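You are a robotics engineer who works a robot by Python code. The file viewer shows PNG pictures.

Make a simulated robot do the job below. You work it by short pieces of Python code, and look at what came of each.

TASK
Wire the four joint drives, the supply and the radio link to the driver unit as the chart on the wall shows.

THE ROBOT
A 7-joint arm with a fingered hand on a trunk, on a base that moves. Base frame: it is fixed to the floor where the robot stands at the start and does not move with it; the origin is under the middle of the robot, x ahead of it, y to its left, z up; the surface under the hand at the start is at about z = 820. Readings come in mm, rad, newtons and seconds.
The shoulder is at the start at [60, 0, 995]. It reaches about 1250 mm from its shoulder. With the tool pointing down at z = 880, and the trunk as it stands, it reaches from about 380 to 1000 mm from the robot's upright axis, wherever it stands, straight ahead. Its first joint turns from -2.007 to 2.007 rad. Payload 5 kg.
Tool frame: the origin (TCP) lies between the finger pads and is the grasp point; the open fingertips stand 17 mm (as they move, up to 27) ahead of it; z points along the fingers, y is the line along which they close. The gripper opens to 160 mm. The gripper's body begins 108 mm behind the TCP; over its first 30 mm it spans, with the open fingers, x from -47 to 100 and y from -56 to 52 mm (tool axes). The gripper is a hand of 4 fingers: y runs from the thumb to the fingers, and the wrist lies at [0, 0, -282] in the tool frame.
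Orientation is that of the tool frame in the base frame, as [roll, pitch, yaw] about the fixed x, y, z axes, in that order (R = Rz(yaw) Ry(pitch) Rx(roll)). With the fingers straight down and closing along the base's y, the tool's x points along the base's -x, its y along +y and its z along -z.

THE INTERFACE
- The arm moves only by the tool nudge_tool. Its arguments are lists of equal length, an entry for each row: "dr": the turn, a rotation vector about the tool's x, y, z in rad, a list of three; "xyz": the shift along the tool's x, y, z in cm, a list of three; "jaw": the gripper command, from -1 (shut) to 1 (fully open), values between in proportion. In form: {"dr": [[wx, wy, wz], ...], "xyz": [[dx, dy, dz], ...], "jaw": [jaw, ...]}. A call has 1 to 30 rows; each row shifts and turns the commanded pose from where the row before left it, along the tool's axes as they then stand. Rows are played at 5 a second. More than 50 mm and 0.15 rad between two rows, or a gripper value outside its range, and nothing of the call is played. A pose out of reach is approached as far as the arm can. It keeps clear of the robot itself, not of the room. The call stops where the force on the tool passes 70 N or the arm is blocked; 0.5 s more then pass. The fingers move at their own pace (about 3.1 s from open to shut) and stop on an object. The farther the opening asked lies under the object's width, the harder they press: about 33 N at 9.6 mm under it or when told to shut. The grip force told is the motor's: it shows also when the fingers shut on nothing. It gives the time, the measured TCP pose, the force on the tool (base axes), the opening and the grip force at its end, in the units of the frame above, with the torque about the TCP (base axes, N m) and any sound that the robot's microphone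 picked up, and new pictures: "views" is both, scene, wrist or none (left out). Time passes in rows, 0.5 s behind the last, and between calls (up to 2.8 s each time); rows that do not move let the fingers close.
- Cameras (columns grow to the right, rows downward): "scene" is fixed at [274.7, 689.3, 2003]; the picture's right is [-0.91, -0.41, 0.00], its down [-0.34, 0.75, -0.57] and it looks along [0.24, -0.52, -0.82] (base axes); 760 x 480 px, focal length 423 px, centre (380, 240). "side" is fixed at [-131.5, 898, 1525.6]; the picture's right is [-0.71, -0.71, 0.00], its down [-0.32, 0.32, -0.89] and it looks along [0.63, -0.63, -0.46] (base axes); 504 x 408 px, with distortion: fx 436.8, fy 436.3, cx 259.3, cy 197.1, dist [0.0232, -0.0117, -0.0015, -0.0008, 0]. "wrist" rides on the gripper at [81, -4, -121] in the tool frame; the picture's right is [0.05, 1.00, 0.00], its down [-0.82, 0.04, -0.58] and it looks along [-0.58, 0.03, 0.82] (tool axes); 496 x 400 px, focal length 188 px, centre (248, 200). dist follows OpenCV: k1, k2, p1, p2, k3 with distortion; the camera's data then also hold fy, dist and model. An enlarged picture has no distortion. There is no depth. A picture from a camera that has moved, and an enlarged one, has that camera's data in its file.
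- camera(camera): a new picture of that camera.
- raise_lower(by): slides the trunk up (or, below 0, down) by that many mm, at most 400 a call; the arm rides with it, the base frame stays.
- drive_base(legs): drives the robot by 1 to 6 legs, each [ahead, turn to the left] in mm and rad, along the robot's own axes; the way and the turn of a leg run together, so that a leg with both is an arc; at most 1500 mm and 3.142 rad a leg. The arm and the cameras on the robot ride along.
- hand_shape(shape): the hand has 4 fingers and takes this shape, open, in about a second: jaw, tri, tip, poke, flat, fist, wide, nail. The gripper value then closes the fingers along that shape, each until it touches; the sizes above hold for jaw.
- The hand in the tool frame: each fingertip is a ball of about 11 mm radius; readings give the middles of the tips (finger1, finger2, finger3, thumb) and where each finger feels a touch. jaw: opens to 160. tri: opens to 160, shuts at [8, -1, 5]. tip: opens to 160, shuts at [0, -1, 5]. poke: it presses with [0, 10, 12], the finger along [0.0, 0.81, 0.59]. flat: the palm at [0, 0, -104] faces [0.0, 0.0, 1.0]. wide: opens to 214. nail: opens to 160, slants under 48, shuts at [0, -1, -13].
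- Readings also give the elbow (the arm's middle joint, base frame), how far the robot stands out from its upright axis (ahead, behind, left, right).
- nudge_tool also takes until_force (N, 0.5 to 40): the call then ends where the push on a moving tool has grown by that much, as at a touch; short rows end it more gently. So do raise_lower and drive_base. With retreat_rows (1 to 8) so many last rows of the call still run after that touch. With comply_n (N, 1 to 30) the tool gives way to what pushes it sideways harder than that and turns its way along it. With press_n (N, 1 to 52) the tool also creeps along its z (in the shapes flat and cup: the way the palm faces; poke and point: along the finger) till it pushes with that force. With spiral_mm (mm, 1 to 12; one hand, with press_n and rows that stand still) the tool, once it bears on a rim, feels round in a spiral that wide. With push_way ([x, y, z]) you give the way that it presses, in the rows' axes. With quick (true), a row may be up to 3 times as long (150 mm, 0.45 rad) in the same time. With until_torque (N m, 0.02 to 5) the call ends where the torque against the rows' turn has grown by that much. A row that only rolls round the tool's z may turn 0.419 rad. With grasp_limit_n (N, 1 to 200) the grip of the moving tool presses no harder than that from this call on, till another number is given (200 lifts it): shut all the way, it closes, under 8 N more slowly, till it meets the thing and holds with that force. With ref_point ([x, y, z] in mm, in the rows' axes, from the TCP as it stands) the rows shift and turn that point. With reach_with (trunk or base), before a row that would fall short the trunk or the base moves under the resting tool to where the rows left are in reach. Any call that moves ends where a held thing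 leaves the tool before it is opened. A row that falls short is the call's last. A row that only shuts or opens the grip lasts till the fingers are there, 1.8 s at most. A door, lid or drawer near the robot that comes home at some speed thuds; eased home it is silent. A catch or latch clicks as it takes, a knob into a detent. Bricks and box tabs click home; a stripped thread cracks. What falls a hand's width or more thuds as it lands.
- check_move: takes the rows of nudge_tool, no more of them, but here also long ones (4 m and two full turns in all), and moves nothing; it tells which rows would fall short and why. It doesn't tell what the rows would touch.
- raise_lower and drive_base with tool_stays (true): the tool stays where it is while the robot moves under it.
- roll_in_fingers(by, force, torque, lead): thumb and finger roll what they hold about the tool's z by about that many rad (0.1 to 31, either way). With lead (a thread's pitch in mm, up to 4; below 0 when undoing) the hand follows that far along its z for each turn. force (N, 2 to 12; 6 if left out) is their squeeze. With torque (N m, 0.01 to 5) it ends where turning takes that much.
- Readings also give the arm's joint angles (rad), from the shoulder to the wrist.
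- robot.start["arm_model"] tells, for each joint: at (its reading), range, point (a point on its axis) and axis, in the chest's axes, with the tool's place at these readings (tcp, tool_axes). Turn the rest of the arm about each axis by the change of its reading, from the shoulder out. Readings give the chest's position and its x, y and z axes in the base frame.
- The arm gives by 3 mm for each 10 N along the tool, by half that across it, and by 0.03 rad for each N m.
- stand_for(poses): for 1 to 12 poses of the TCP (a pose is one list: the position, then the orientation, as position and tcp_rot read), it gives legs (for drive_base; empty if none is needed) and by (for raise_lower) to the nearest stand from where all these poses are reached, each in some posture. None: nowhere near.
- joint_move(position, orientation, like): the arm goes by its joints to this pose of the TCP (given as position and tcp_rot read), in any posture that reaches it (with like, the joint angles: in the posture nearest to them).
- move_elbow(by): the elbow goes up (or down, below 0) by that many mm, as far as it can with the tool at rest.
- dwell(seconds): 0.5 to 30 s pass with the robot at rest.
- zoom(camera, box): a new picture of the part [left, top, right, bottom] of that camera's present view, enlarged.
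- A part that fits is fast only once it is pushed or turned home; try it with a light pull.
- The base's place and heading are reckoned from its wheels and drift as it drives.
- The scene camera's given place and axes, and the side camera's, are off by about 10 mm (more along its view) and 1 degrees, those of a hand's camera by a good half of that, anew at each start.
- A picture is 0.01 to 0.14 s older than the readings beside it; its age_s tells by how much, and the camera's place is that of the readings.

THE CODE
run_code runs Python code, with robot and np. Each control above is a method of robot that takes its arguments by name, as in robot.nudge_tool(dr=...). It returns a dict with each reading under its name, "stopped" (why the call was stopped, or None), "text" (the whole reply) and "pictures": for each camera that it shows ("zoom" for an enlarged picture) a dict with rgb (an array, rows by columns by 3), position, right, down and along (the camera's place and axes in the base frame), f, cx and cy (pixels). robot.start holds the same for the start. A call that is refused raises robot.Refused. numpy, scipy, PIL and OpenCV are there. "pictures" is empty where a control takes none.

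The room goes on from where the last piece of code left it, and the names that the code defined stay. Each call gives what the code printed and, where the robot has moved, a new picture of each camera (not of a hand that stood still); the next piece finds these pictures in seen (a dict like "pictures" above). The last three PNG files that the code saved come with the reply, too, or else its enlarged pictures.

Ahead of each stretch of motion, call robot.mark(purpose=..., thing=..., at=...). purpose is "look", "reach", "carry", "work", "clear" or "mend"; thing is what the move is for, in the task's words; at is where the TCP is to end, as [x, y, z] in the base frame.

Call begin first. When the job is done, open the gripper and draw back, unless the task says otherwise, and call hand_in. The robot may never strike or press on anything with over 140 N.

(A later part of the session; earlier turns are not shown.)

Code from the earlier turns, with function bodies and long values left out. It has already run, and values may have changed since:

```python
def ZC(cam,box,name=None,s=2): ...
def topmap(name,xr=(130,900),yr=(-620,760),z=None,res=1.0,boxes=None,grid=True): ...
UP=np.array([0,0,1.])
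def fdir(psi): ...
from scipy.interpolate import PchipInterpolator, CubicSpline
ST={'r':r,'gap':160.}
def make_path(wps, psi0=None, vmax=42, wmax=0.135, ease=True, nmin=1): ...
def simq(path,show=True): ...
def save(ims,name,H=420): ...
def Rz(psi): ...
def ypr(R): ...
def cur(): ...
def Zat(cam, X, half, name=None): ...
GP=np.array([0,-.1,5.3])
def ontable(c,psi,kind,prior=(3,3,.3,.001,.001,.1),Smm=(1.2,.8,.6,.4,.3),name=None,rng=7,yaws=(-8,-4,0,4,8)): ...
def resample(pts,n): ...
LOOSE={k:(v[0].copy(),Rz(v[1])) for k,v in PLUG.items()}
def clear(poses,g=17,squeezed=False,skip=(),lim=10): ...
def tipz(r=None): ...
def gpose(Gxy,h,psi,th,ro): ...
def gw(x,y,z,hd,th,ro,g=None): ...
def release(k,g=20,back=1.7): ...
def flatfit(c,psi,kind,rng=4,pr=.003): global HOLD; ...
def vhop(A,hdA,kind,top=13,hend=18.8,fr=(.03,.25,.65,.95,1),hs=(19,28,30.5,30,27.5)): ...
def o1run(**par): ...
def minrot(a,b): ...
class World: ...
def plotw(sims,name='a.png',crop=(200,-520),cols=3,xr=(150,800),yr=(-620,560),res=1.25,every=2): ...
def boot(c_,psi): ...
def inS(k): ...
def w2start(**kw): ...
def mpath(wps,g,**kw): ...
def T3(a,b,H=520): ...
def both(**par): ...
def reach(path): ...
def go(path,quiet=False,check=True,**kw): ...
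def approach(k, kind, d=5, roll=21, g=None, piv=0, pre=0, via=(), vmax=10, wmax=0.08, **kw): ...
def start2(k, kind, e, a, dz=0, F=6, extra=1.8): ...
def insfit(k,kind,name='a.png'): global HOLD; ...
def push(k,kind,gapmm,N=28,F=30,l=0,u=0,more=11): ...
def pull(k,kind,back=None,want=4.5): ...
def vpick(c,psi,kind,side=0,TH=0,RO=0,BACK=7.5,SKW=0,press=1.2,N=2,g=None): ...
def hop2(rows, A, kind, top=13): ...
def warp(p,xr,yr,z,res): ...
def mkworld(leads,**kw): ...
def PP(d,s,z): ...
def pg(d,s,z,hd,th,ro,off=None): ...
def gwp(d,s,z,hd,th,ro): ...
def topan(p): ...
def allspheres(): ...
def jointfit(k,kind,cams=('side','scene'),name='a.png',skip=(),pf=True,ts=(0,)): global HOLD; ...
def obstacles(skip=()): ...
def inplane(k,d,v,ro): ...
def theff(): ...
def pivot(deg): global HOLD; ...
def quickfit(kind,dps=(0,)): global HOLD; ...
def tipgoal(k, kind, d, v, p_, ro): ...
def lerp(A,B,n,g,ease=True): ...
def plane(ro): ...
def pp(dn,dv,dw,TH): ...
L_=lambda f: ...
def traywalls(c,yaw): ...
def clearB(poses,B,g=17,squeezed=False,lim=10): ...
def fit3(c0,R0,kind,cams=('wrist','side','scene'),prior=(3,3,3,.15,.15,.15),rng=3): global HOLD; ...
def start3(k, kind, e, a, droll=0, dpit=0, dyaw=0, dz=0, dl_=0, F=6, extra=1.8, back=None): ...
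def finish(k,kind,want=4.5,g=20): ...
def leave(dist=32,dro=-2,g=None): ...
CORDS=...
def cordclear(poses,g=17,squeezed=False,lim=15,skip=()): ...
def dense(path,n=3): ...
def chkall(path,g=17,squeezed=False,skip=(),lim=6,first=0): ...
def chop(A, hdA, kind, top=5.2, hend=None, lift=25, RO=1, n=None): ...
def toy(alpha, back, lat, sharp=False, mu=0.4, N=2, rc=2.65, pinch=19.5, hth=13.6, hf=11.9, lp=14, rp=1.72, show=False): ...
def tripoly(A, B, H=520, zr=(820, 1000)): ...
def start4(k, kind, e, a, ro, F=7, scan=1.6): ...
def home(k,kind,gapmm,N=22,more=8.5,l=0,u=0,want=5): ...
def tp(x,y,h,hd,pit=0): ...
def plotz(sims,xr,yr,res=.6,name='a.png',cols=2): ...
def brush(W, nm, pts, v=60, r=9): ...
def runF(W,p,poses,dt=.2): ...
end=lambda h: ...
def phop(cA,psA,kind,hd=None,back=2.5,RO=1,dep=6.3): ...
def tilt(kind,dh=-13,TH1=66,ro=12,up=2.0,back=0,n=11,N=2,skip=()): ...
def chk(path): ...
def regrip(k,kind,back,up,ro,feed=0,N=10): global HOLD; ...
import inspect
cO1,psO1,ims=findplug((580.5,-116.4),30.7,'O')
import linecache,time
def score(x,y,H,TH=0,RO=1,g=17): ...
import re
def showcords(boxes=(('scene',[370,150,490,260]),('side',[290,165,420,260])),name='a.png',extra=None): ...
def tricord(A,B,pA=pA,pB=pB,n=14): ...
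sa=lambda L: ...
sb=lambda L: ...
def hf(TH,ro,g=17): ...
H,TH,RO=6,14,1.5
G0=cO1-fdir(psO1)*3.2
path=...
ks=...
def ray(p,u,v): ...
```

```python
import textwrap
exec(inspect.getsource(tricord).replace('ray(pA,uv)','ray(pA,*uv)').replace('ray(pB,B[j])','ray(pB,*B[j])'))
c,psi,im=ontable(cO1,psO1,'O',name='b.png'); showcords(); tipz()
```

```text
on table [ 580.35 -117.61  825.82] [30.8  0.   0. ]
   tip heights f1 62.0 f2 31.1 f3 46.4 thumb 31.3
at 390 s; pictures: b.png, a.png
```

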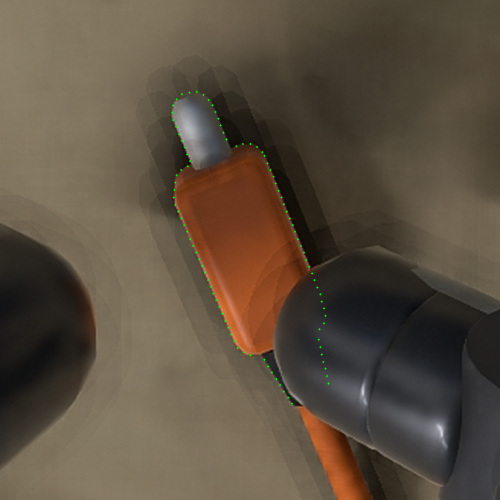

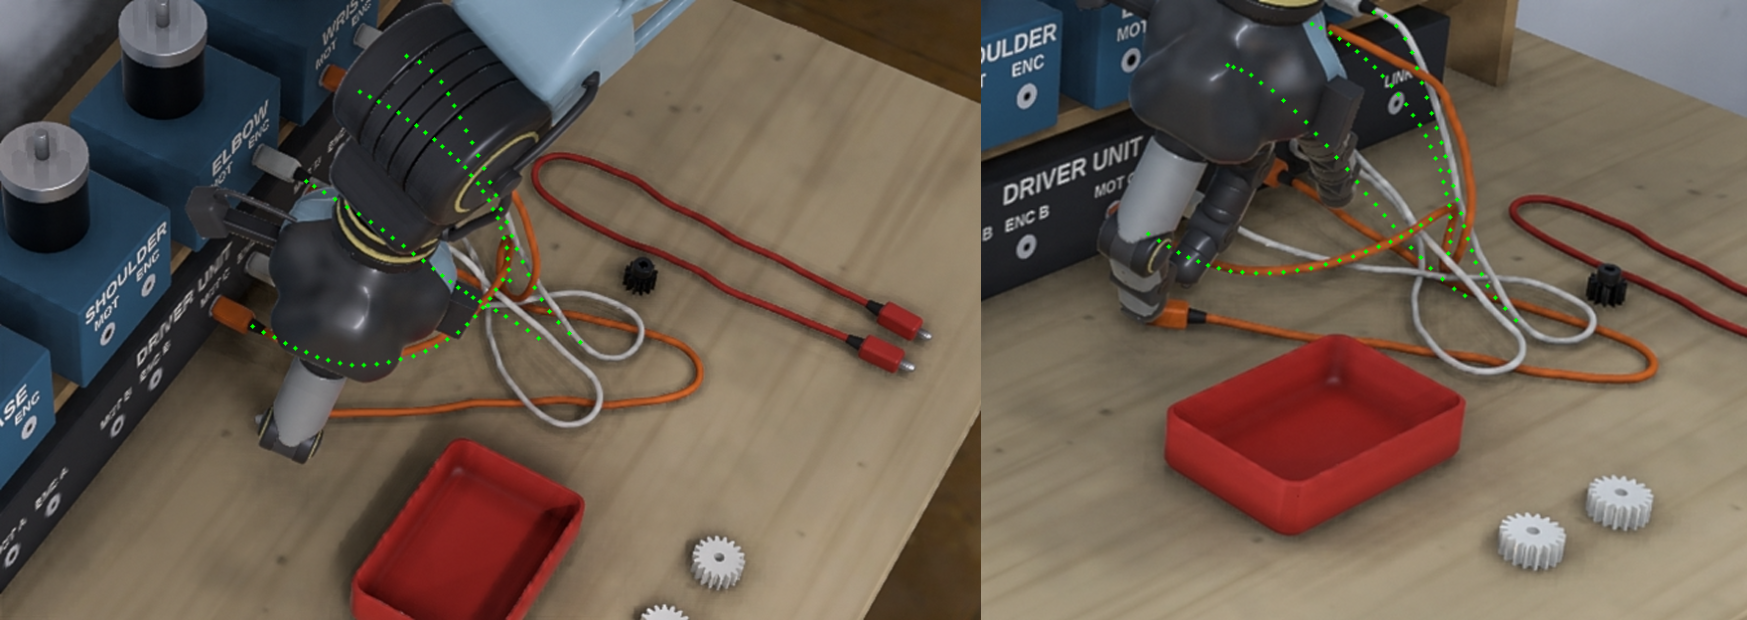

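```python
robot.mark(purpose='reach',thing='elbow motor lead (orange), free plug',at=[578,-119,840])
LOOSE.pop('O1a',None)
cc,RR,im0=vpick(c,psi,'O',TH=TH,RO=RO,BACK=3.6,SKW=psi-H,press=1.3,N=2.2,g=19)
P_,R_=cur(); c1=P_+R_@GP+fdir(H+5)*3.6; c1[2]=c[2]
cc,RR,im=flatfit(c1,H+6,'O'); save([im0,im],'a.png',450)
```

```text
8 rows: every row is in reach
t 392.1 P [ 576.8 -118.3  840. ] ang [ 6.1 13.9  1.3] F [-0.3, 1.2, 5.1] T [0.14, 0.05, -0.02] gap 11.2 grip 2.2 stop None
    mean force: [-0.54, 1.65, 6.1]
    fingertips: [[29.9, 118.2, -9.2], [-0.1, 14.4, 5.8], [-30.0, 113.5, -5.8], [-0.1, -20.9, 4.5]]
    touch: [-, [-2.1, 5.9, 7.1], -, [-5.9, -18.6, 15.9]]
    joint angles: [1.215, 1.78, 0.92, 2.026, 0.805, -0.991, -0.552]
    elbow: [263.8, -441.5, 1336.6]
    joints allow a turn about the tool's z of: [0.349, -5.934]
    off aim [-0.76  2.34  3.85] [ 0.1  -0.05  0.04]
   tip heights f1 39.8 f2 15.4 f3 21.8 thumb 15.8
plug [ 580.5 -115.6  826.2] [22.3  0.   0. ] tool c [ 0.34 -2.5  15.13] h by touch [2.0, 12.4]
   over top: finger 2.6 thumb 3.9 | from front: 20.3 11.8
plug [ 580.5 -115.6  826.3] [22.3  0.   0. ] tool c [ 0.39 -2.51 15.05] h by touch [2.0, 12.4]
   over top: finger 2.5 thumb 3.8 | from front: 20.3 11.8
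at 392 s; pictures: scene, wrist, side, a.png
```

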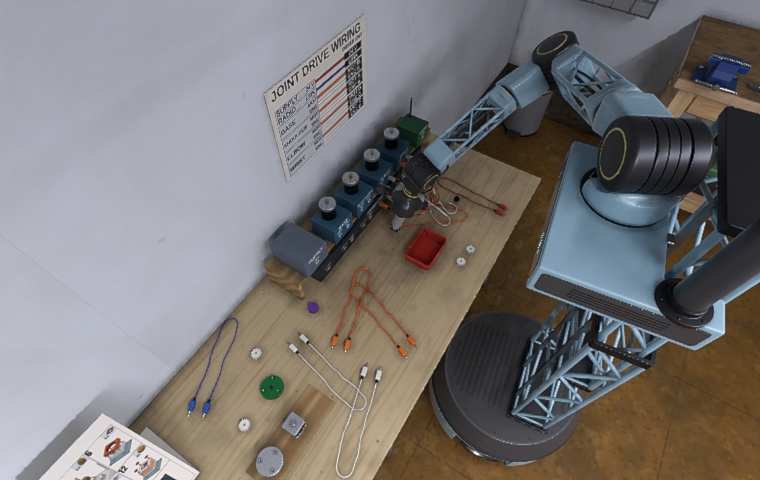

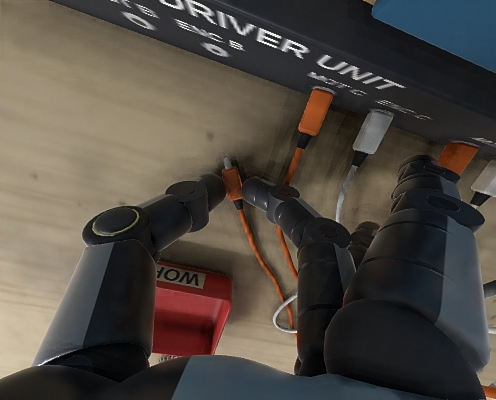

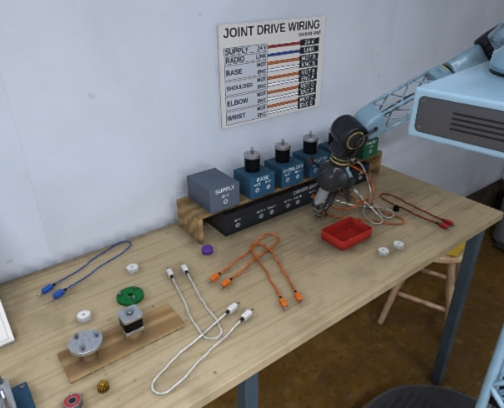

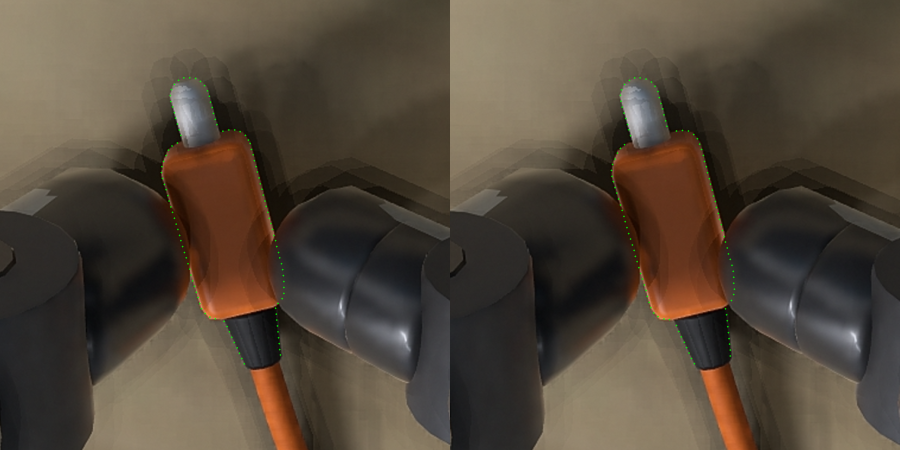

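```python
G,hd0,TH0,RO0,hfin=ST['G']; print(G,hfin)
St=np.array([543,-26]); hS=hf(0,1)-1.6
rows=[(G[0],G[1],hfin+4.2,6,14,1.5),(G[0],G[1]+1.5,hfin+9,6,13.5,1.7),(G[0]-1,G[1]+8,hfin+14,7,12,2.4),(574,-96,28,10,9.5,3),(568,-78,28,15,7,3),(561,-60,28,20.5,4.5,3),(553,-43,26,26.5,2,2.5),(546,-31,22,31,.5,1.5),(*St,17.5,33,0,1),(*St,14,33,0,1),(*St,hS,33,0,1),(*St,hS,33,0,1)]
path=[(*gpose((x,y),h,H_,T_,R_),5) for x,y,h,H_,T_,R_ in rows]
print(clear([q[:2] for q in path],g=12,skip=('table',),lim=8),clear([q[:2] for q in path],g=12,squeezed=True,skip=('table',),lim=8))
for i,p_ in enumerate(path): print(i,cordclear([p_[:2]],12,lim=2))
```

```text
[ 578.7494 -120.4311  824.9705] 11.69602910703582
{} {'dEC/f1': -5.9, 'dECboot/f1': -3.2, 'dMC/f1': -1.7, 'dMCboot/f1': -0.2}
0 {'W1up/f3': -7.2, 'O2lo/fDIP': -2.3, 'O2lo/ftip': -4.8, 'O2lo/fmid': -1.3}
1 {'W1up/f3': -8.5, 'O2lo/ftip': -0.2}
2 {'W1up/f3': -7.3}
3 {}
4 {}
5 {}
6 {}
7 {}
8 {}
9 {}
10 {'O2lo/f3': 1.7}
11 {'O2lo/f3': 1.7}
at 392 s; pictures: none, as the robot has not moved
```

```python
def idleclear(path,tips=((30,110,-4),(-30,108,-3)),lim=10,skip=()):
    out={}
    for nm,t in zip(('f1','f3'),tips):
        X0=np.linspace(t,[t[0],42,-104],25)
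        for P_,R_,*_ in path:
            X=P_+X0@R_.T
            for k,cb_,Rb_,hb in obstacles(skip):
                if Rb_ is None: q_=np.stack([np.linalg.norm((X-cb_)[:,:2],axis=1),np.abs(X[:,2]-cb_[2])],1)-hb
                else: q_=np.abs((X-cb_)@Rb_)-hb
                d=(np.linalg.norm(np.maximum(q_,0),axis=1)+np.minimum(q_.max(1),0)-11).min()
                if d<lim: out[k+'/'+nm]=min(out.get(k+'/'+nm,99),round(float(d),1))
            for k,C in CORDS.items():
                d=np.linalg.norm(X[:,None]-resample(C,60)[None],axis=2).min()-13.3
                if d<lim-6: out[k+'/'+nm]=min(out.get(k+'/'+nm,99),round(float(d),1))
    return out
St=np.array([542,-23])
rows=[(G[0],G[1],hfin+4.6,6,14,1.5),(G[0]-.5,G[1]+1,hfin+9.5,6,13.5,2),(G[0]-2,G[1]+7,hfin+15,6.5,12.5,3),(572,-96,30,8.5,10.5,4),(566,-78,30,13,8,4),(559,-60,30,19,5,4),(551,-42,28,26,2.5,3.3),(545,-28,23,31,.5,2),(*St,17.5,33,0,1.1),(*St,14,33,0,1),(*St,hS,33,0,1),(*St,hS,33,0,1)]
path=[(*gpose((x,y),h,H_,T_,R_),5) for x,y,h,H_,T_,R_ in rows]
print(clear([q[:2] for q in path],g=12,skip=('table',),lim=8),idleclear(dense(path)))
```

```text
{} {'dEC/f1': 6.0, 'dMC/f1': 7.4, 'table/f3': 5.9, 'W1up/f3': -2.8}
at 392 s; pictures: none, as the robot has not moved
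```

```python
robot.mark(purpose='carry',thing='elbow motor lead (orange), free plug',at=path[-1][0].round().tolist())
r=go(path,grasp_limit_n=2.4); tipz(); ST['G']=(np.array([*St,826.]),33,0,1,hS)
P_,R_=cur(); c1=P_+R_@GP+fdir(43)*3.6; c1[2]=826.4
cc,RR,im=flatfit(c1,43,'O'); save([im],'a.png',450)
```

```text
12 rows: every row is in reach
t 393.6 P [567.6 -95.2 857.8] ang [ 9.1 10.7  3.6] F [-0.3, 0.2, -0.4] T [0.05, -0.01, 0.02] gap 5.8 grip 2.6 stop stopped in row 6: the held thing left the tool; the commanded pose is now the measured one
    fingertips: [[29.7, 121.6, -13.2], [0.0, 10.4, 6.0], [-30.8, 119.1, -9.0], [-0.2, -15.8, 4.6]]
    joint angles: [1.145, 1.754, 0.935, 2.058, 0.855, -1.077, -0.548]
    elbow: [293.8, -427.8, 1352.2]
    joints allow a turn about the tool's z of: [0.524, -5.934]
    stopped in row 6: the held thing left the tool; the commanded pose is now the measured one
    off aim [ 26.8  -72.82  20.1 ] [  1.25 -11.11 -23.47]
   tip heights f1 63.6 f2 31.9 f3 48.1 thumb 31.5
plug [571.2 -95.  826.4] [37.8 -0.  -0. ] tool c [-3.32 -2.5  30.72] h by touch [None, None]
   over top: finger 19.4 thumb 19.3 | from front: 21.8 6.7
at 394 s; pictures: scene, wrist, side, a.png
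```

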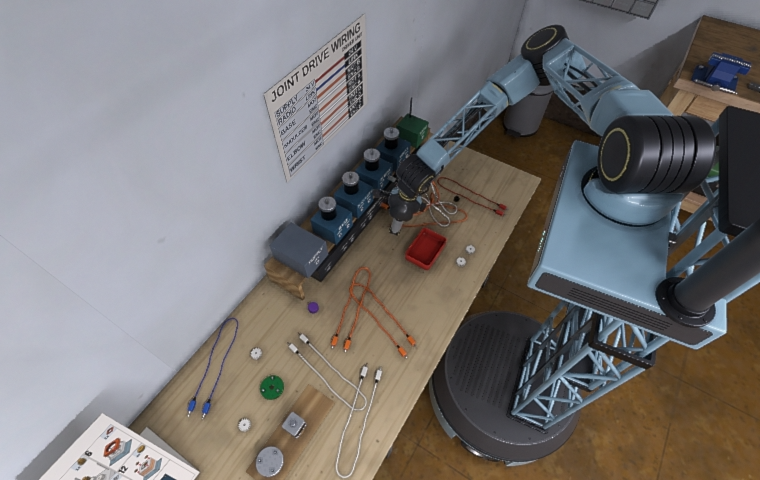

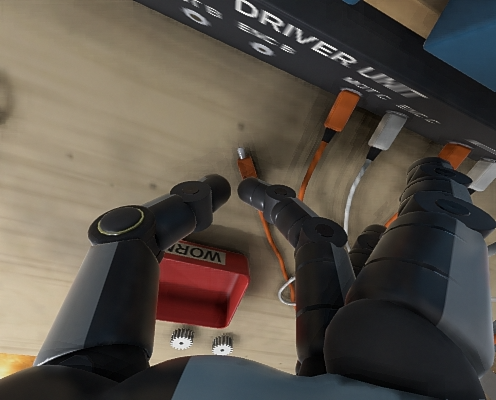

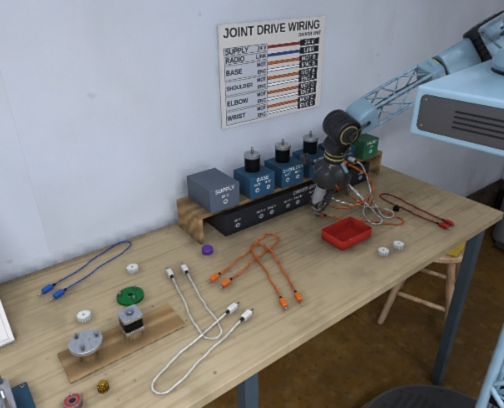

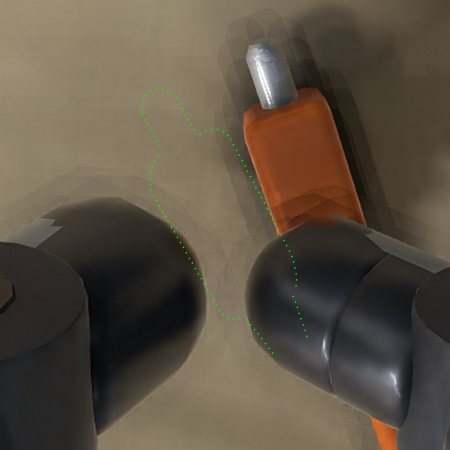

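```python
c,psi,im=ontable(np.array([580,-113,826.2]),25,'O',name='a.png')
def cage(x,y,yaw,H_,T_,R_,st=-5,dh=1.6,reach_=16.6,g=19):
    F=np.array([x,y,0])+fdir(yaw)*st+fdir(yaw-90)*reach_; G_=F+fdir(H_+90)*21
    return (*gpose(G_,hf(T_,R_)+4*np.sin(np.radians(R_))+dh,H_,T_,R_),g)
x0,y0=c[:2]; y_=psi
path=[cage(x0-3,y0+10,y_,8,11.5,3,dh=14,reach_=18.5),cage(x0-1,y0+3,y_,7,12,2.5,dh=12,reach_=18.5),cage(x0,y0,y_,7,12,2.5,dh=9,reach_=18.8),cage(x0,y0,y_,7,12,2.5,dh=4,reach_=18.8),cage(x0,y0,y_,7,12,2.5,dh=1.2,reach_=18.2)]
WP=np.array([(x0,y0,y_,7,12,2.5),(572,-93,36,10,10,4),(562,-74,44,18,6,4.2),(552,-55,51,30,2,3.8),(543,-38,57,42,0,2)])
sp=PchipInterpolator(np.arange(5),WP); tt=np.cumsum([.15,.3,.42,.46,.46,.46,.46,.46,.42,.28,.13])
path+=[cage(*sp(t)) for t in tt]; path+=[cage(*WP[-1],reach_=18.6)]
print(tt[-1],clear([q[:2] for q in path],g=19,skip=('table',),lim=8))
for i,p_ in enumerate(path): print(i,(p_[0]+p_[1]@GP).round(1),idleclear([p_],tips=((30,125,-15),(-30,125,-14)),lim=9))
```

```text
on table [ 579.45 -106.09  826.03] [29.7 -0.  -0. ]
4.0 {'module/cam': 6.0, 'dEC/f1': 6.8, 'dMC/f1': 3.1, 'dMCboot/f1': 7.9, 'driver/f1': 3.1, 'tray/tDIP': 3.8, 'tray/tmid': 6.4}
0 [578.3 -93.8 849.4] {}
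1 [ 580.7 -100.8  847.3] {'W1up/f3': 1.0}
2 [ 581.9 -104.1  844.3] {'W1up/f3': 0.8}
3 [ 581.9 -104.1  839.3] {}
4 [ 581.6 -103.5  836.5] {}
5 [ 580.  -100.5  837. ] {}
6 [578.2 -96.8 837.1] {'dEC/f1': 8.9}
7 [575.1 -90.7 837.3] {'dEC/f1': 8.2}
8 [571.  -82.8 837.2] {'dEC/f1': 7.9}
9 [565.9 -73.6 837.1] {}
10 [560.5 -64.7 836.9] {'dMC/f1': 6.1}
11 [554.8 -56.2 836.6] {'dMC/f1': 4.1, 'driver/f1': 8.0}
12 [549.3 -48.3 836.3] {'driver/f1': 5.9}
13 [544.6 -41.7 836. ] {'driver/f1': 4.8}
14 [541.5 -37.5 835.7] {'driver/f1': 4.3}
15 [540.1 -35.6 835.5] {'driver/f1': 4.2}
16 [541.8 -36.7 835.5] {'driver/f1': 2.3, 'dMCboot/f3': 8.4}
at 394 s; pictures: a.png
```

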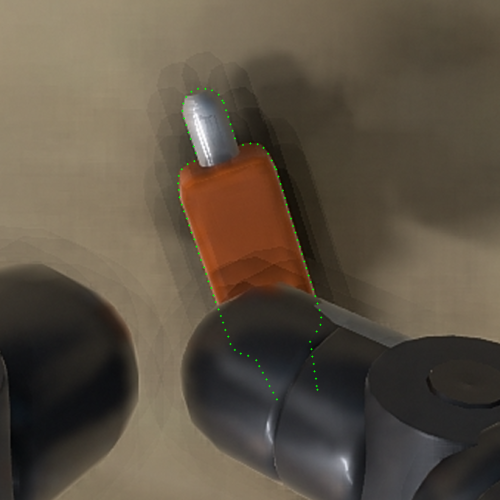

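```python
path=[cage(x0-3,y0+5,y_,8,12,3,dh=13.5,reach_=18.5),cage(x0-.5,y0+.5,y_,7,13,2.5,dh=11,reach_=18.8),cage(x0,y0,y_,7,13,2.5,dh=5.5,reach_=18.8),cage(x0,y0,y_,7,13,2.5,dh=1.4,reach_=18.4)]
WP=np.array([(x0,y0,y_,7,13,2.5),(573,-88,37,10,11,4.2),(563,-69,44,17,8,4.8),(553,-51,51,28,4,4.4),(544,-33,57,39,0,2)])
sp=PchipInterpolator(np.arange(5),WP); tt=np.cumsum([.15,.3,.42,.46,.46,.46,.46,.46,.42,.28,.13])
path+=[cage(*sp(t)) for t in tt]
print(clear([q[:2] for q in path],g=19,skip=('table',),lim=8),idleclear(path,tips=((30,125,-15),(-30,125,-14)),lim=9))
robot.mark(purpose='mend',thing='elbow motor lead (orange): slide its free plug out from the cords',at=path[-1][0].round().tolist())
r=go(path,grasp_limit_n=2); tipz()
c,psi,im=ontable(np.array([544,-33,826.2]),56,'O',name='b.png',rng=9,yaws=(-12,-8,-4,0,4,8,12))
```

```text
{'dEC/f1': 7.3, 'dMC/f1': 5.9, 'driver/f1': 7.0, 'tray/tDIP': 5.7} {'dEC/f1': 8.5, 'dMC/f1': 7.0, 'driver/f1': 6.3, 'W1up/f3': -0.3}
15 rows: every row is in reach
t 397.1 P [543.  -28.8 841.7] ang [39.  -0.1  1.8] F [-1.0, 0.2, -0.3] T [-0.04, -0.04, 0.01] gap 18.7 grip 0.1 stop None
    fingertips: [[28.7, 126.2, -15.6], [-0.2, 20.1, 5.5], [-30.1, 123.7, -14.0], [-0.2, -22.0, 3.9]]
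    joint angles: [0.925, 1.689, 0.876, 2.007, 1.082, -1.037, -0.977]
    elbow: [382.1, -375.7, 1382.7]
    joints allow a turn about the tool's z of: [0.873, -5.76]
    off aim [ 0.86 -0.32  0.73] [ 0.06  0.1  -0.16]
   tip heights f1 41.1 f2 16.5 f3 39.4 thumb 16.7
on table [533.84 -45.23 826.28] [63.7  0.  -0. ]
at 397 s; pictures: scene, wrist, side, b.png
```

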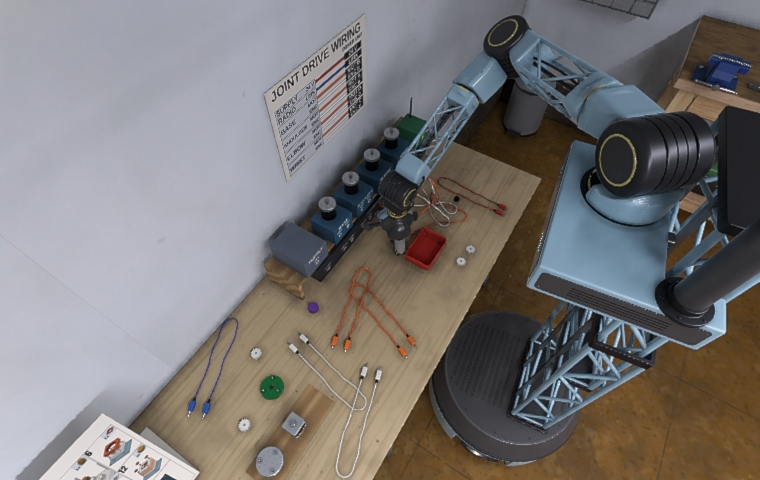

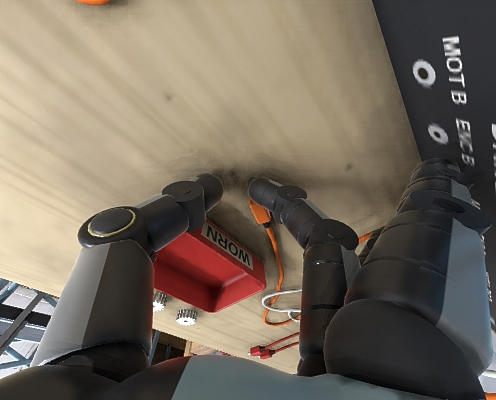

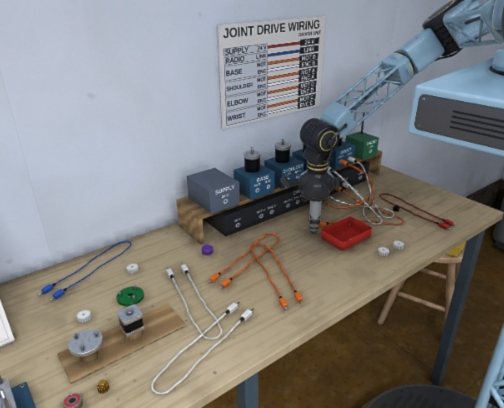

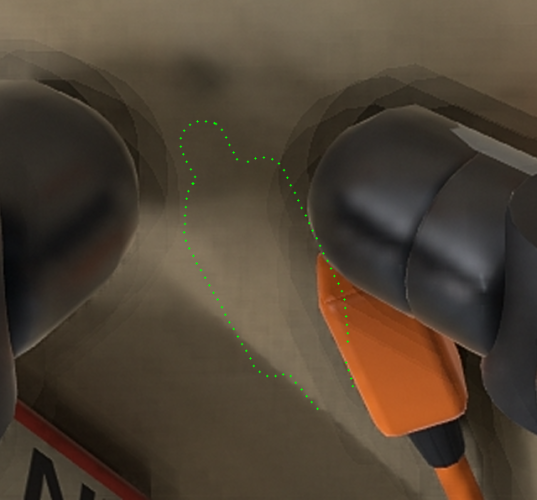

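```python
c,psi,im=ontable(np.array([538,-64,826.2]),54,'O',rng=9,yaws=(-12,-8,-4,0,4,8,12))
save([im,Zat('side',c,70)['rgb'],Zat('scene',c,70)['rgb']],'b.png',480); ZC('wrist',[150,130,400,332],'a.png')
```

```text
on table [536.58 -64.45 826.41] [62.9  0.  -0. ]
Traceback (most recent call last):
  File "code254", line 2, in <module>
    save([im,Zat('side',c,70)['rgb'],Zat('scene',c,70)['rgb']],'b.png',480); ZC('wrist',[150,130,400,332],'a.png')
                                                                             ~~^^^^^^^^^^^^^^^^^^^^^^^^^^^^^^^^^^^
  File "code12", line 5, in ZC
    if name: up(p,name,s)
             ~~^^^^^^^^^^
TypeError: 'list' object is not callable
at 397 s; pictures: b.png
```

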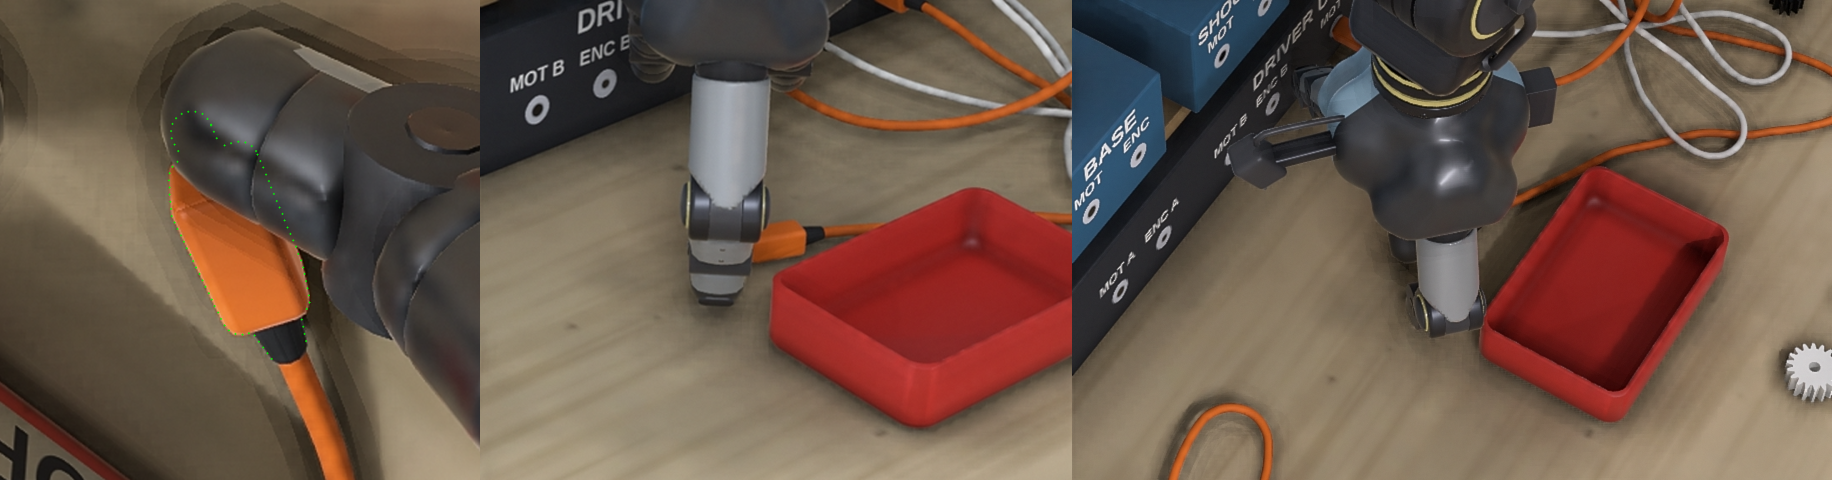

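```python
G0=c-fdir(psi)*3.8
path=[(*gpose((543,-29.5),23,39,0,2),18.5),(*gpose((541.5,-36),28,39,0,2.5),18.5),(*gpose((538,-53),28.5,39.5,0,3),18.5),(*gpose((G0[0]+.5,G0[1]+2.5),28,40,0,3.5),18.5),(*gpose(G0,27,40,0,3.5),18.5)]
print(clear([q[:2] for q in path],g=19,skip=('table',),lim=8),idleclear(path,tips=((30,125,-15),(-30,125,-14)),lim=9))
robot.mark(purpose='mend',thing='elbow motor lead (orange): slide its free plug to open bench',at=path[-1][0].round().tolist())
r=go(path)
c,psi,im=ontable(c,psi,'O',name='b.png',rng=9,yaws=(-12,-8,-4,0,4,8))
```

```text
{'driver/f1': 6.0} {'driver/f1': 5.3}
t 398.5 P [535.9 -66.6 853.5] ang [39.8 -0.2  3.2] F [0.2, 0.9, -0.8] T [0.01, -0.01, 0.03] gap 18.7 grip 0.0 stop None
    fingertips: [[28.7, 126.2, -15.6], [-0.2, 20.1, 5.5], [-30.1, 123.7, -14.0], [-0.2, -22.0, 3.9]]
    joint angles: [0.983, 1.649, 0.857, 2.042, 1.066, -1.026, -1.014]
    elbow: [362.1, -395.4, 1403.2]
    joints allow a turn about the tool's z of: [1.222, -5.585]
    off aim [1.24 1.22 1.03] [ 0.11  0.26 -0.21]
on table [537.48 -63.48 825.95] [62.8 -0.   0. ]
at 398 s; pictures: scene, wrist, side, b.png
```

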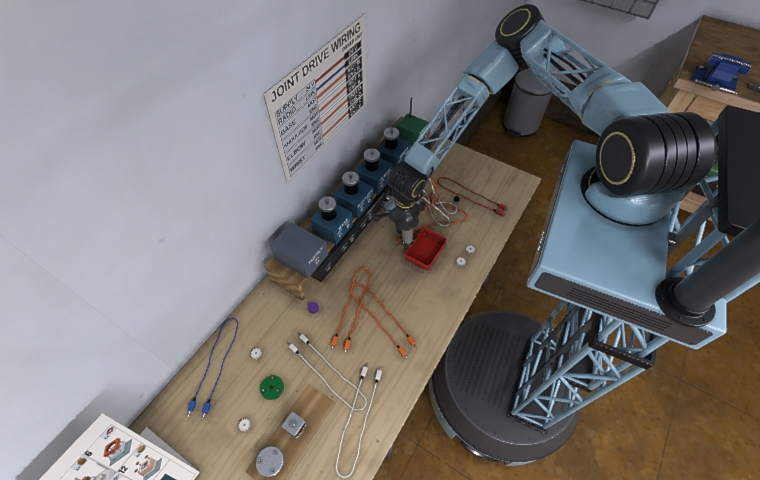

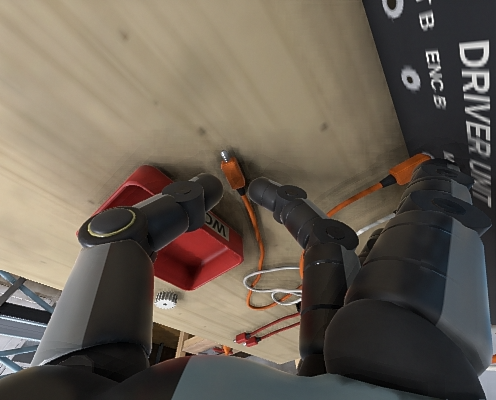

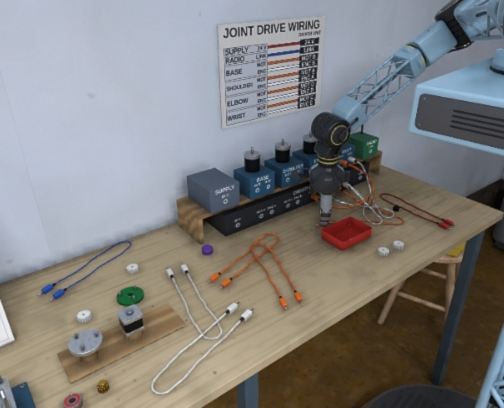

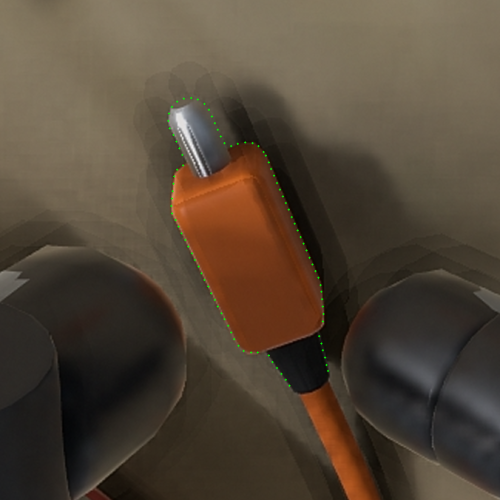

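```python
off=(cur()[0]-ST['cmd'][0])*.7; G0=c-fdir(psi)*3.8-off; H=42
path=[(*gpose(G0,h,H_,0,3.5),g_) for h,H_,g_ in ((22,41.5,18.5),(17.3,H,18.5),(15.0,H,18.5),(15.0,H,6),(15.0,H,6),(15.0,H,6))]
print(clear([q[:2] for q in path],g=19,skip=('table',),lim=8),idleclear(path[2:3],tips=((30,116,-8),(-30,113,-6)),lim=9))
r=go(path,grasp_limit_n=2); tipz()
cc,RR,im=flatfit(c,psi-7,'O'); save([im],'a.png',450)
```

```text
{'tray/tDIP': 1.7, 'tray/tmid': 4.1, 'driver/f1': 6.2, 'tray/ttip': 6.1, 'dMC/f1': 6.2} {'dMC/f1': 8.2}
6 rows: every row is in reach
t 400.7 P [534.9 -66.8 841.1] ang [42.  -0.3  3.1] F [-0.6, 0.1, 0.3] T [-0.01, -0.02, 0.01] gap 9.8 grip 2.2 stop None
    mean force: [-0.13, 0.07, 0.15]
    fingertips: [[30.1, 115.8, -6.8], [-0.1, 15.1, 7.0], [-29.4, 116.9, -7.7], [0.3, -18.1, 3.6]]
    touch: [-, [-1.7, 6.9, 8.9], -, [3.2, -8.3, 8.4]]
    joint angles: [0.977, 1.663, 0.845, 2.023, 1.054, -1.014, -1.051]
    elbow: [363.6, -393.1, 1394.1]
    joints allow a turn about the tool's z of: [1.047, -5.585]
    off aim [ 2.33  2.04 -0.36] [ 0.15  0.33 -0.02]
   tip heights f1 33.0 f2 13.8 f3 34.2 thumb 15.3
plug [538.5 -63.4 824.9] [55.5 -0.   0. ] tool c [ 2.48 -1.44 15.16] h by touch [2.4, 4.3]
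   over top: finger 3.5 thumb 3.8 | from front: 19.1 11.6
at 401 s; pictures: scene, wrist, side, a.png
```

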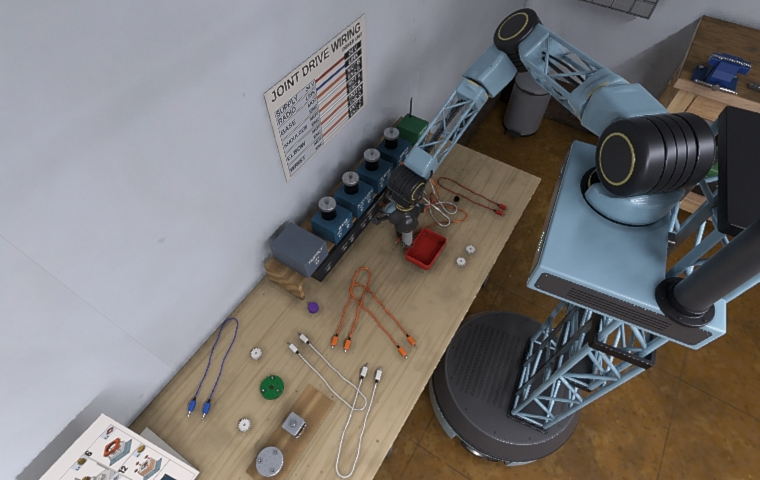

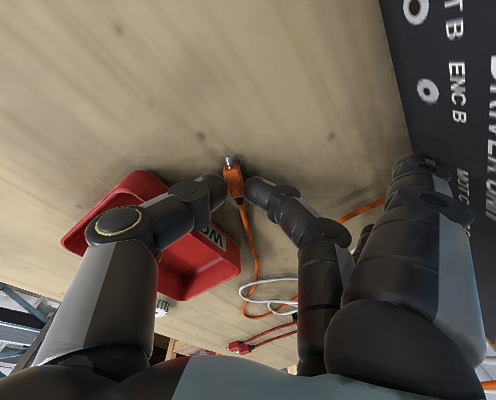

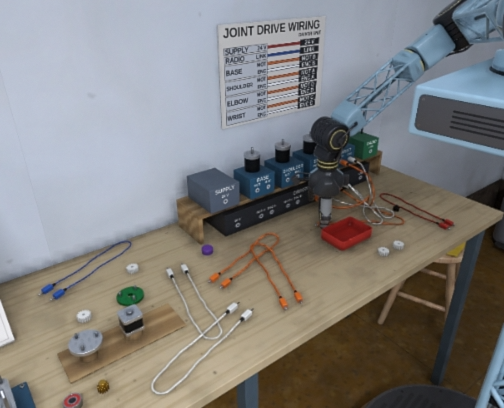

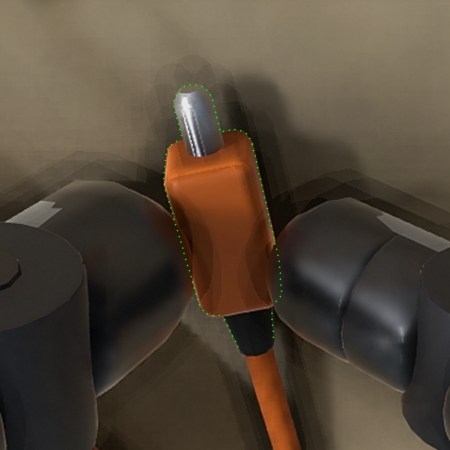

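```python
WP=np.array([(G0[0],G0[1],42,3.5),(538,-46,39,3.8),(540.5,-21,41,3.2),(538.5,1,48,2.3),(532,16,62,1.5),(526,24,76,1)])
sp=PchipInterpolator(np.arange(6),WP); tt=np.cumsum([.2,.4,.55,.6,.6,.55,.5,.45,.42,.38,.25,.1])
path=[]
for t in tt:
    x,y,H_,R_=sp(t); path.append((*gpose((x,y),13.7+.37*R_,H_,0,R_),6))
print(tt[-1],clear([q[:2] for q in path],g=11,skip=('table',),lim=8),idleclear(path,tips=((30,116,-7),(-30,116,-7)),lim=9))
robot.mark(purpose='mend',thing='elbow motor lead (orange): slide its free plug to open bench',at=path[-1][0].round().tolist())
r=go(path,grasp_limit_n=2); tipz()
P_,R_=cur(); c1=P_+R_@GP+fdir(80)*2.5; c1[2]=825.8
cc,RR,im=flatfit(c1,80,'O'); save([im],'a.png',450)
```

```text
5.0 {'tray/tDIP': 4.9, 'tray/tmid': 6.9, 'driver/f1': 5.9} {'O2lo/f3': 1.9}
12 rows: every row is in reach
t 403.4 P [526.7  26.  840.6] ang [76.  0.  1.] F [0.3, -0.6, 1.0] T [0.04, 0.02, 0.0] gap 9.1 grip 2.3 stop None
    fingertips: [[30.2, 114.8, -7.8], [-0.1, 15.1, 7.0], [-30.2, 116.1, -8.0], [0.5, -16.8, 4.2]]
    touch: [-, [-1.2, 6.7, 8.6], -, [1.6, -6.7, 6.6]]
    joint angles: [0.778, 1.627, 0.812, 2.04, 1.089, -0.944, -1.449]
    elbow: [434.5, -326.4, 1408.9]
    joints allow a turn about the tool's z of: [1.047, -5.061]
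    off aim [1.53 1.71 1.12] [ 0.07 -0.04 -0.11]
   tip heights f1 30.4 f2 13.8 f3 30.5 thumb 16.0
plug [527.9  27.6 826.5] [81.9  0.  -0. ] tool c [ 1.95 -0.36 14.18] h by touch [1.7, 2.2]
   over top: finger 1.8 thumb 3.4 | from front: 16.6 13.2
at 403 s; pictures: scene, wrist, side, a.png
```

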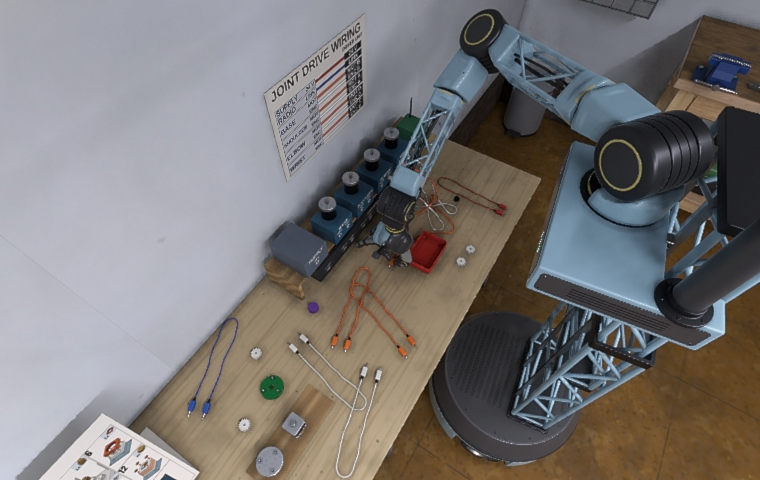

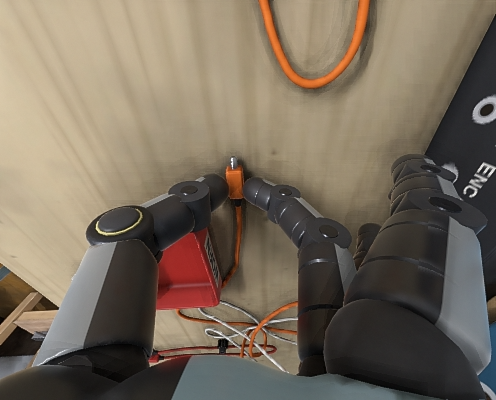

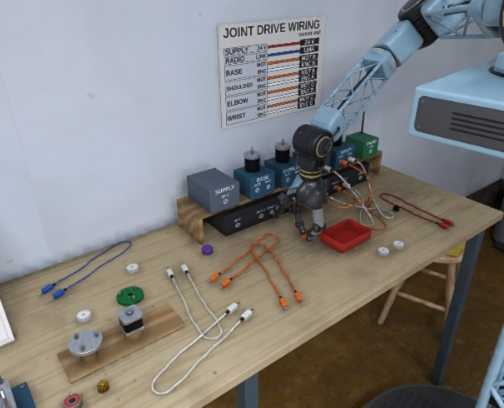

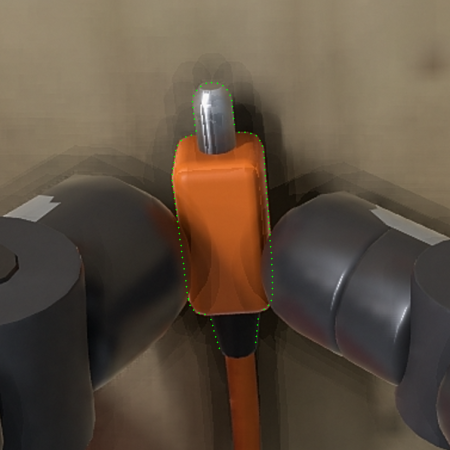

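```python
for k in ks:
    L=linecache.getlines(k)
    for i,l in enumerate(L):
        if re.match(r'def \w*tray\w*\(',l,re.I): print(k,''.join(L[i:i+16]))
topmap('b.png',xr=(335,625),yr=(-325,105),res=.45,z=852)
p=ZC('wrist',[110,200,290,345]); save([p['rgb']],'a.png',700)
```

```text
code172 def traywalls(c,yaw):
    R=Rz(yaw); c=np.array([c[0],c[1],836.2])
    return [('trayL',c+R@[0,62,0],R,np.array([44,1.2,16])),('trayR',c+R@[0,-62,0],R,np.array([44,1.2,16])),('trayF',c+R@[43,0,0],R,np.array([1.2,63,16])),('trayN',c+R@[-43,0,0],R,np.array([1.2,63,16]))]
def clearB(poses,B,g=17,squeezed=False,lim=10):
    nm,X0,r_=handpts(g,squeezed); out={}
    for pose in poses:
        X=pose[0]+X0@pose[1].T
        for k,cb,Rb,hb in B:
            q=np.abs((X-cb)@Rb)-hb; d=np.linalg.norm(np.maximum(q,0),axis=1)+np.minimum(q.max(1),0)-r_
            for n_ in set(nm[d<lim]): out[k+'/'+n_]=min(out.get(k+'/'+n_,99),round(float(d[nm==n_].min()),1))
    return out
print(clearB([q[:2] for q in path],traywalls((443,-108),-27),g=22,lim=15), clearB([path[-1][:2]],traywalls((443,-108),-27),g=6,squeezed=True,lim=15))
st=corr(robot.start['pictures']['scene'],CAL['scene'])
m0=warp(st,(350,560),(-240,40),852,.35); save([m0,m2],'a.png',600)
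at 403 s; pictures: b.png, a.png
```

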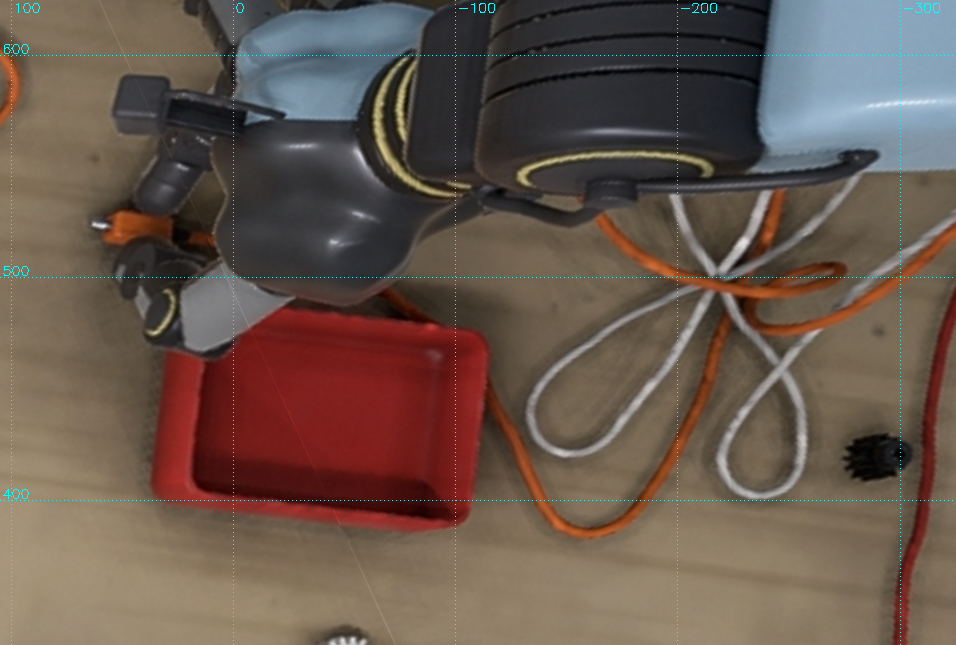

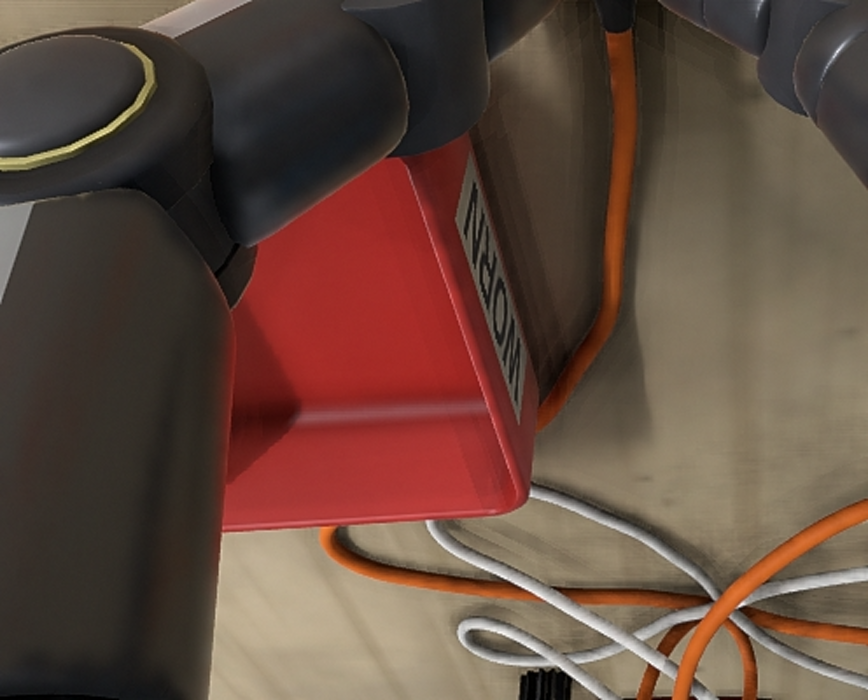

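```python
def onplane(p,uv,z):
    d=ray(p,*uv); return p['position']+d*(z-p['position'][2])/d[2]
for z in (850,852.2,854): print(z,[onplane(p,np.array(uv)*400/700,z)[:2].round(1).tolist() for uv in ((405,158),(446,290),(481,400),(515,492),(400,519),(250,529))])
c,psi=cc.copy(),ypr(RR)[0]
G0=c-fdir(psi)*6.5-(cur()[0]-ST['cmd'][0])*.3
A=ST['cmd']; B=gpose(G0,14.6,psi-1,0,1)
path=[(A[0],A[1],16.5),(A[0]+UP*.4,A[1],16.5)]+lerp(A,B,2,16.5)
robot.mark(purpose='reach',thing='elbow motor lead (orange), free plug',at=B[0].round().tolist())
print(clear([q[:2] for q in path],g=17,skip=('table',),lim=10))
r=go(path); tipz()
c,psi,im=ontable(c,psi,'O',name='b.png')
```

```text
850 [[487.7, 1.8], [482.8, -33.4], [477.9, -70.7], [473.7, -110.3], [442.4, -116.4], [404.7, -112.3]]
852.2 [[488.9, 3.8], [484.2, -30.7], [479.3, -67.3], [475.2, -106.1], [444.5, -112.0], [407.6, -108.1]]
854 [[489.9, 5.4], [485.3, -28.5], [480.5, -64.5], [476.5, -102.7], [446.3, -108.5], [409.9, -104.6]]
{'tray/tDIP': 7.0}
t 405.4 P [526.   20.5 840.1] ang [80.7  0.   0.8] F [-0.2, 1.0, -0.1] T [0.02, 0.02, 0.0] gap 14.9 grip 0.1 stop None
    fingertips: [[29.9, 122.9, -13.1], [-0.3, 19.2, 6.6], [-30.1, 125.4, -15.5], [0.4, -21.0, 4.0]]
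    joint angles: [0.773, 1.614, 0.798, 2.039, 1.093, -0.923, -1.529]
    elbow: [435.8, -322.9, 1413.5]
    joints allow a turn about the tool's z of: [1.222, -5.061]
    off aim [ 1.01  1.69 -1.22] [ 0.22 -0.05 -0.27]
   tip heights f1 34.1 f2 12.4 f3 36.3 thumb 14.3
on table [528.02  27.88 825.99] [81.3 -0.   0. ]
at 405 s; pictures: scene, wrist, side, b.png
```

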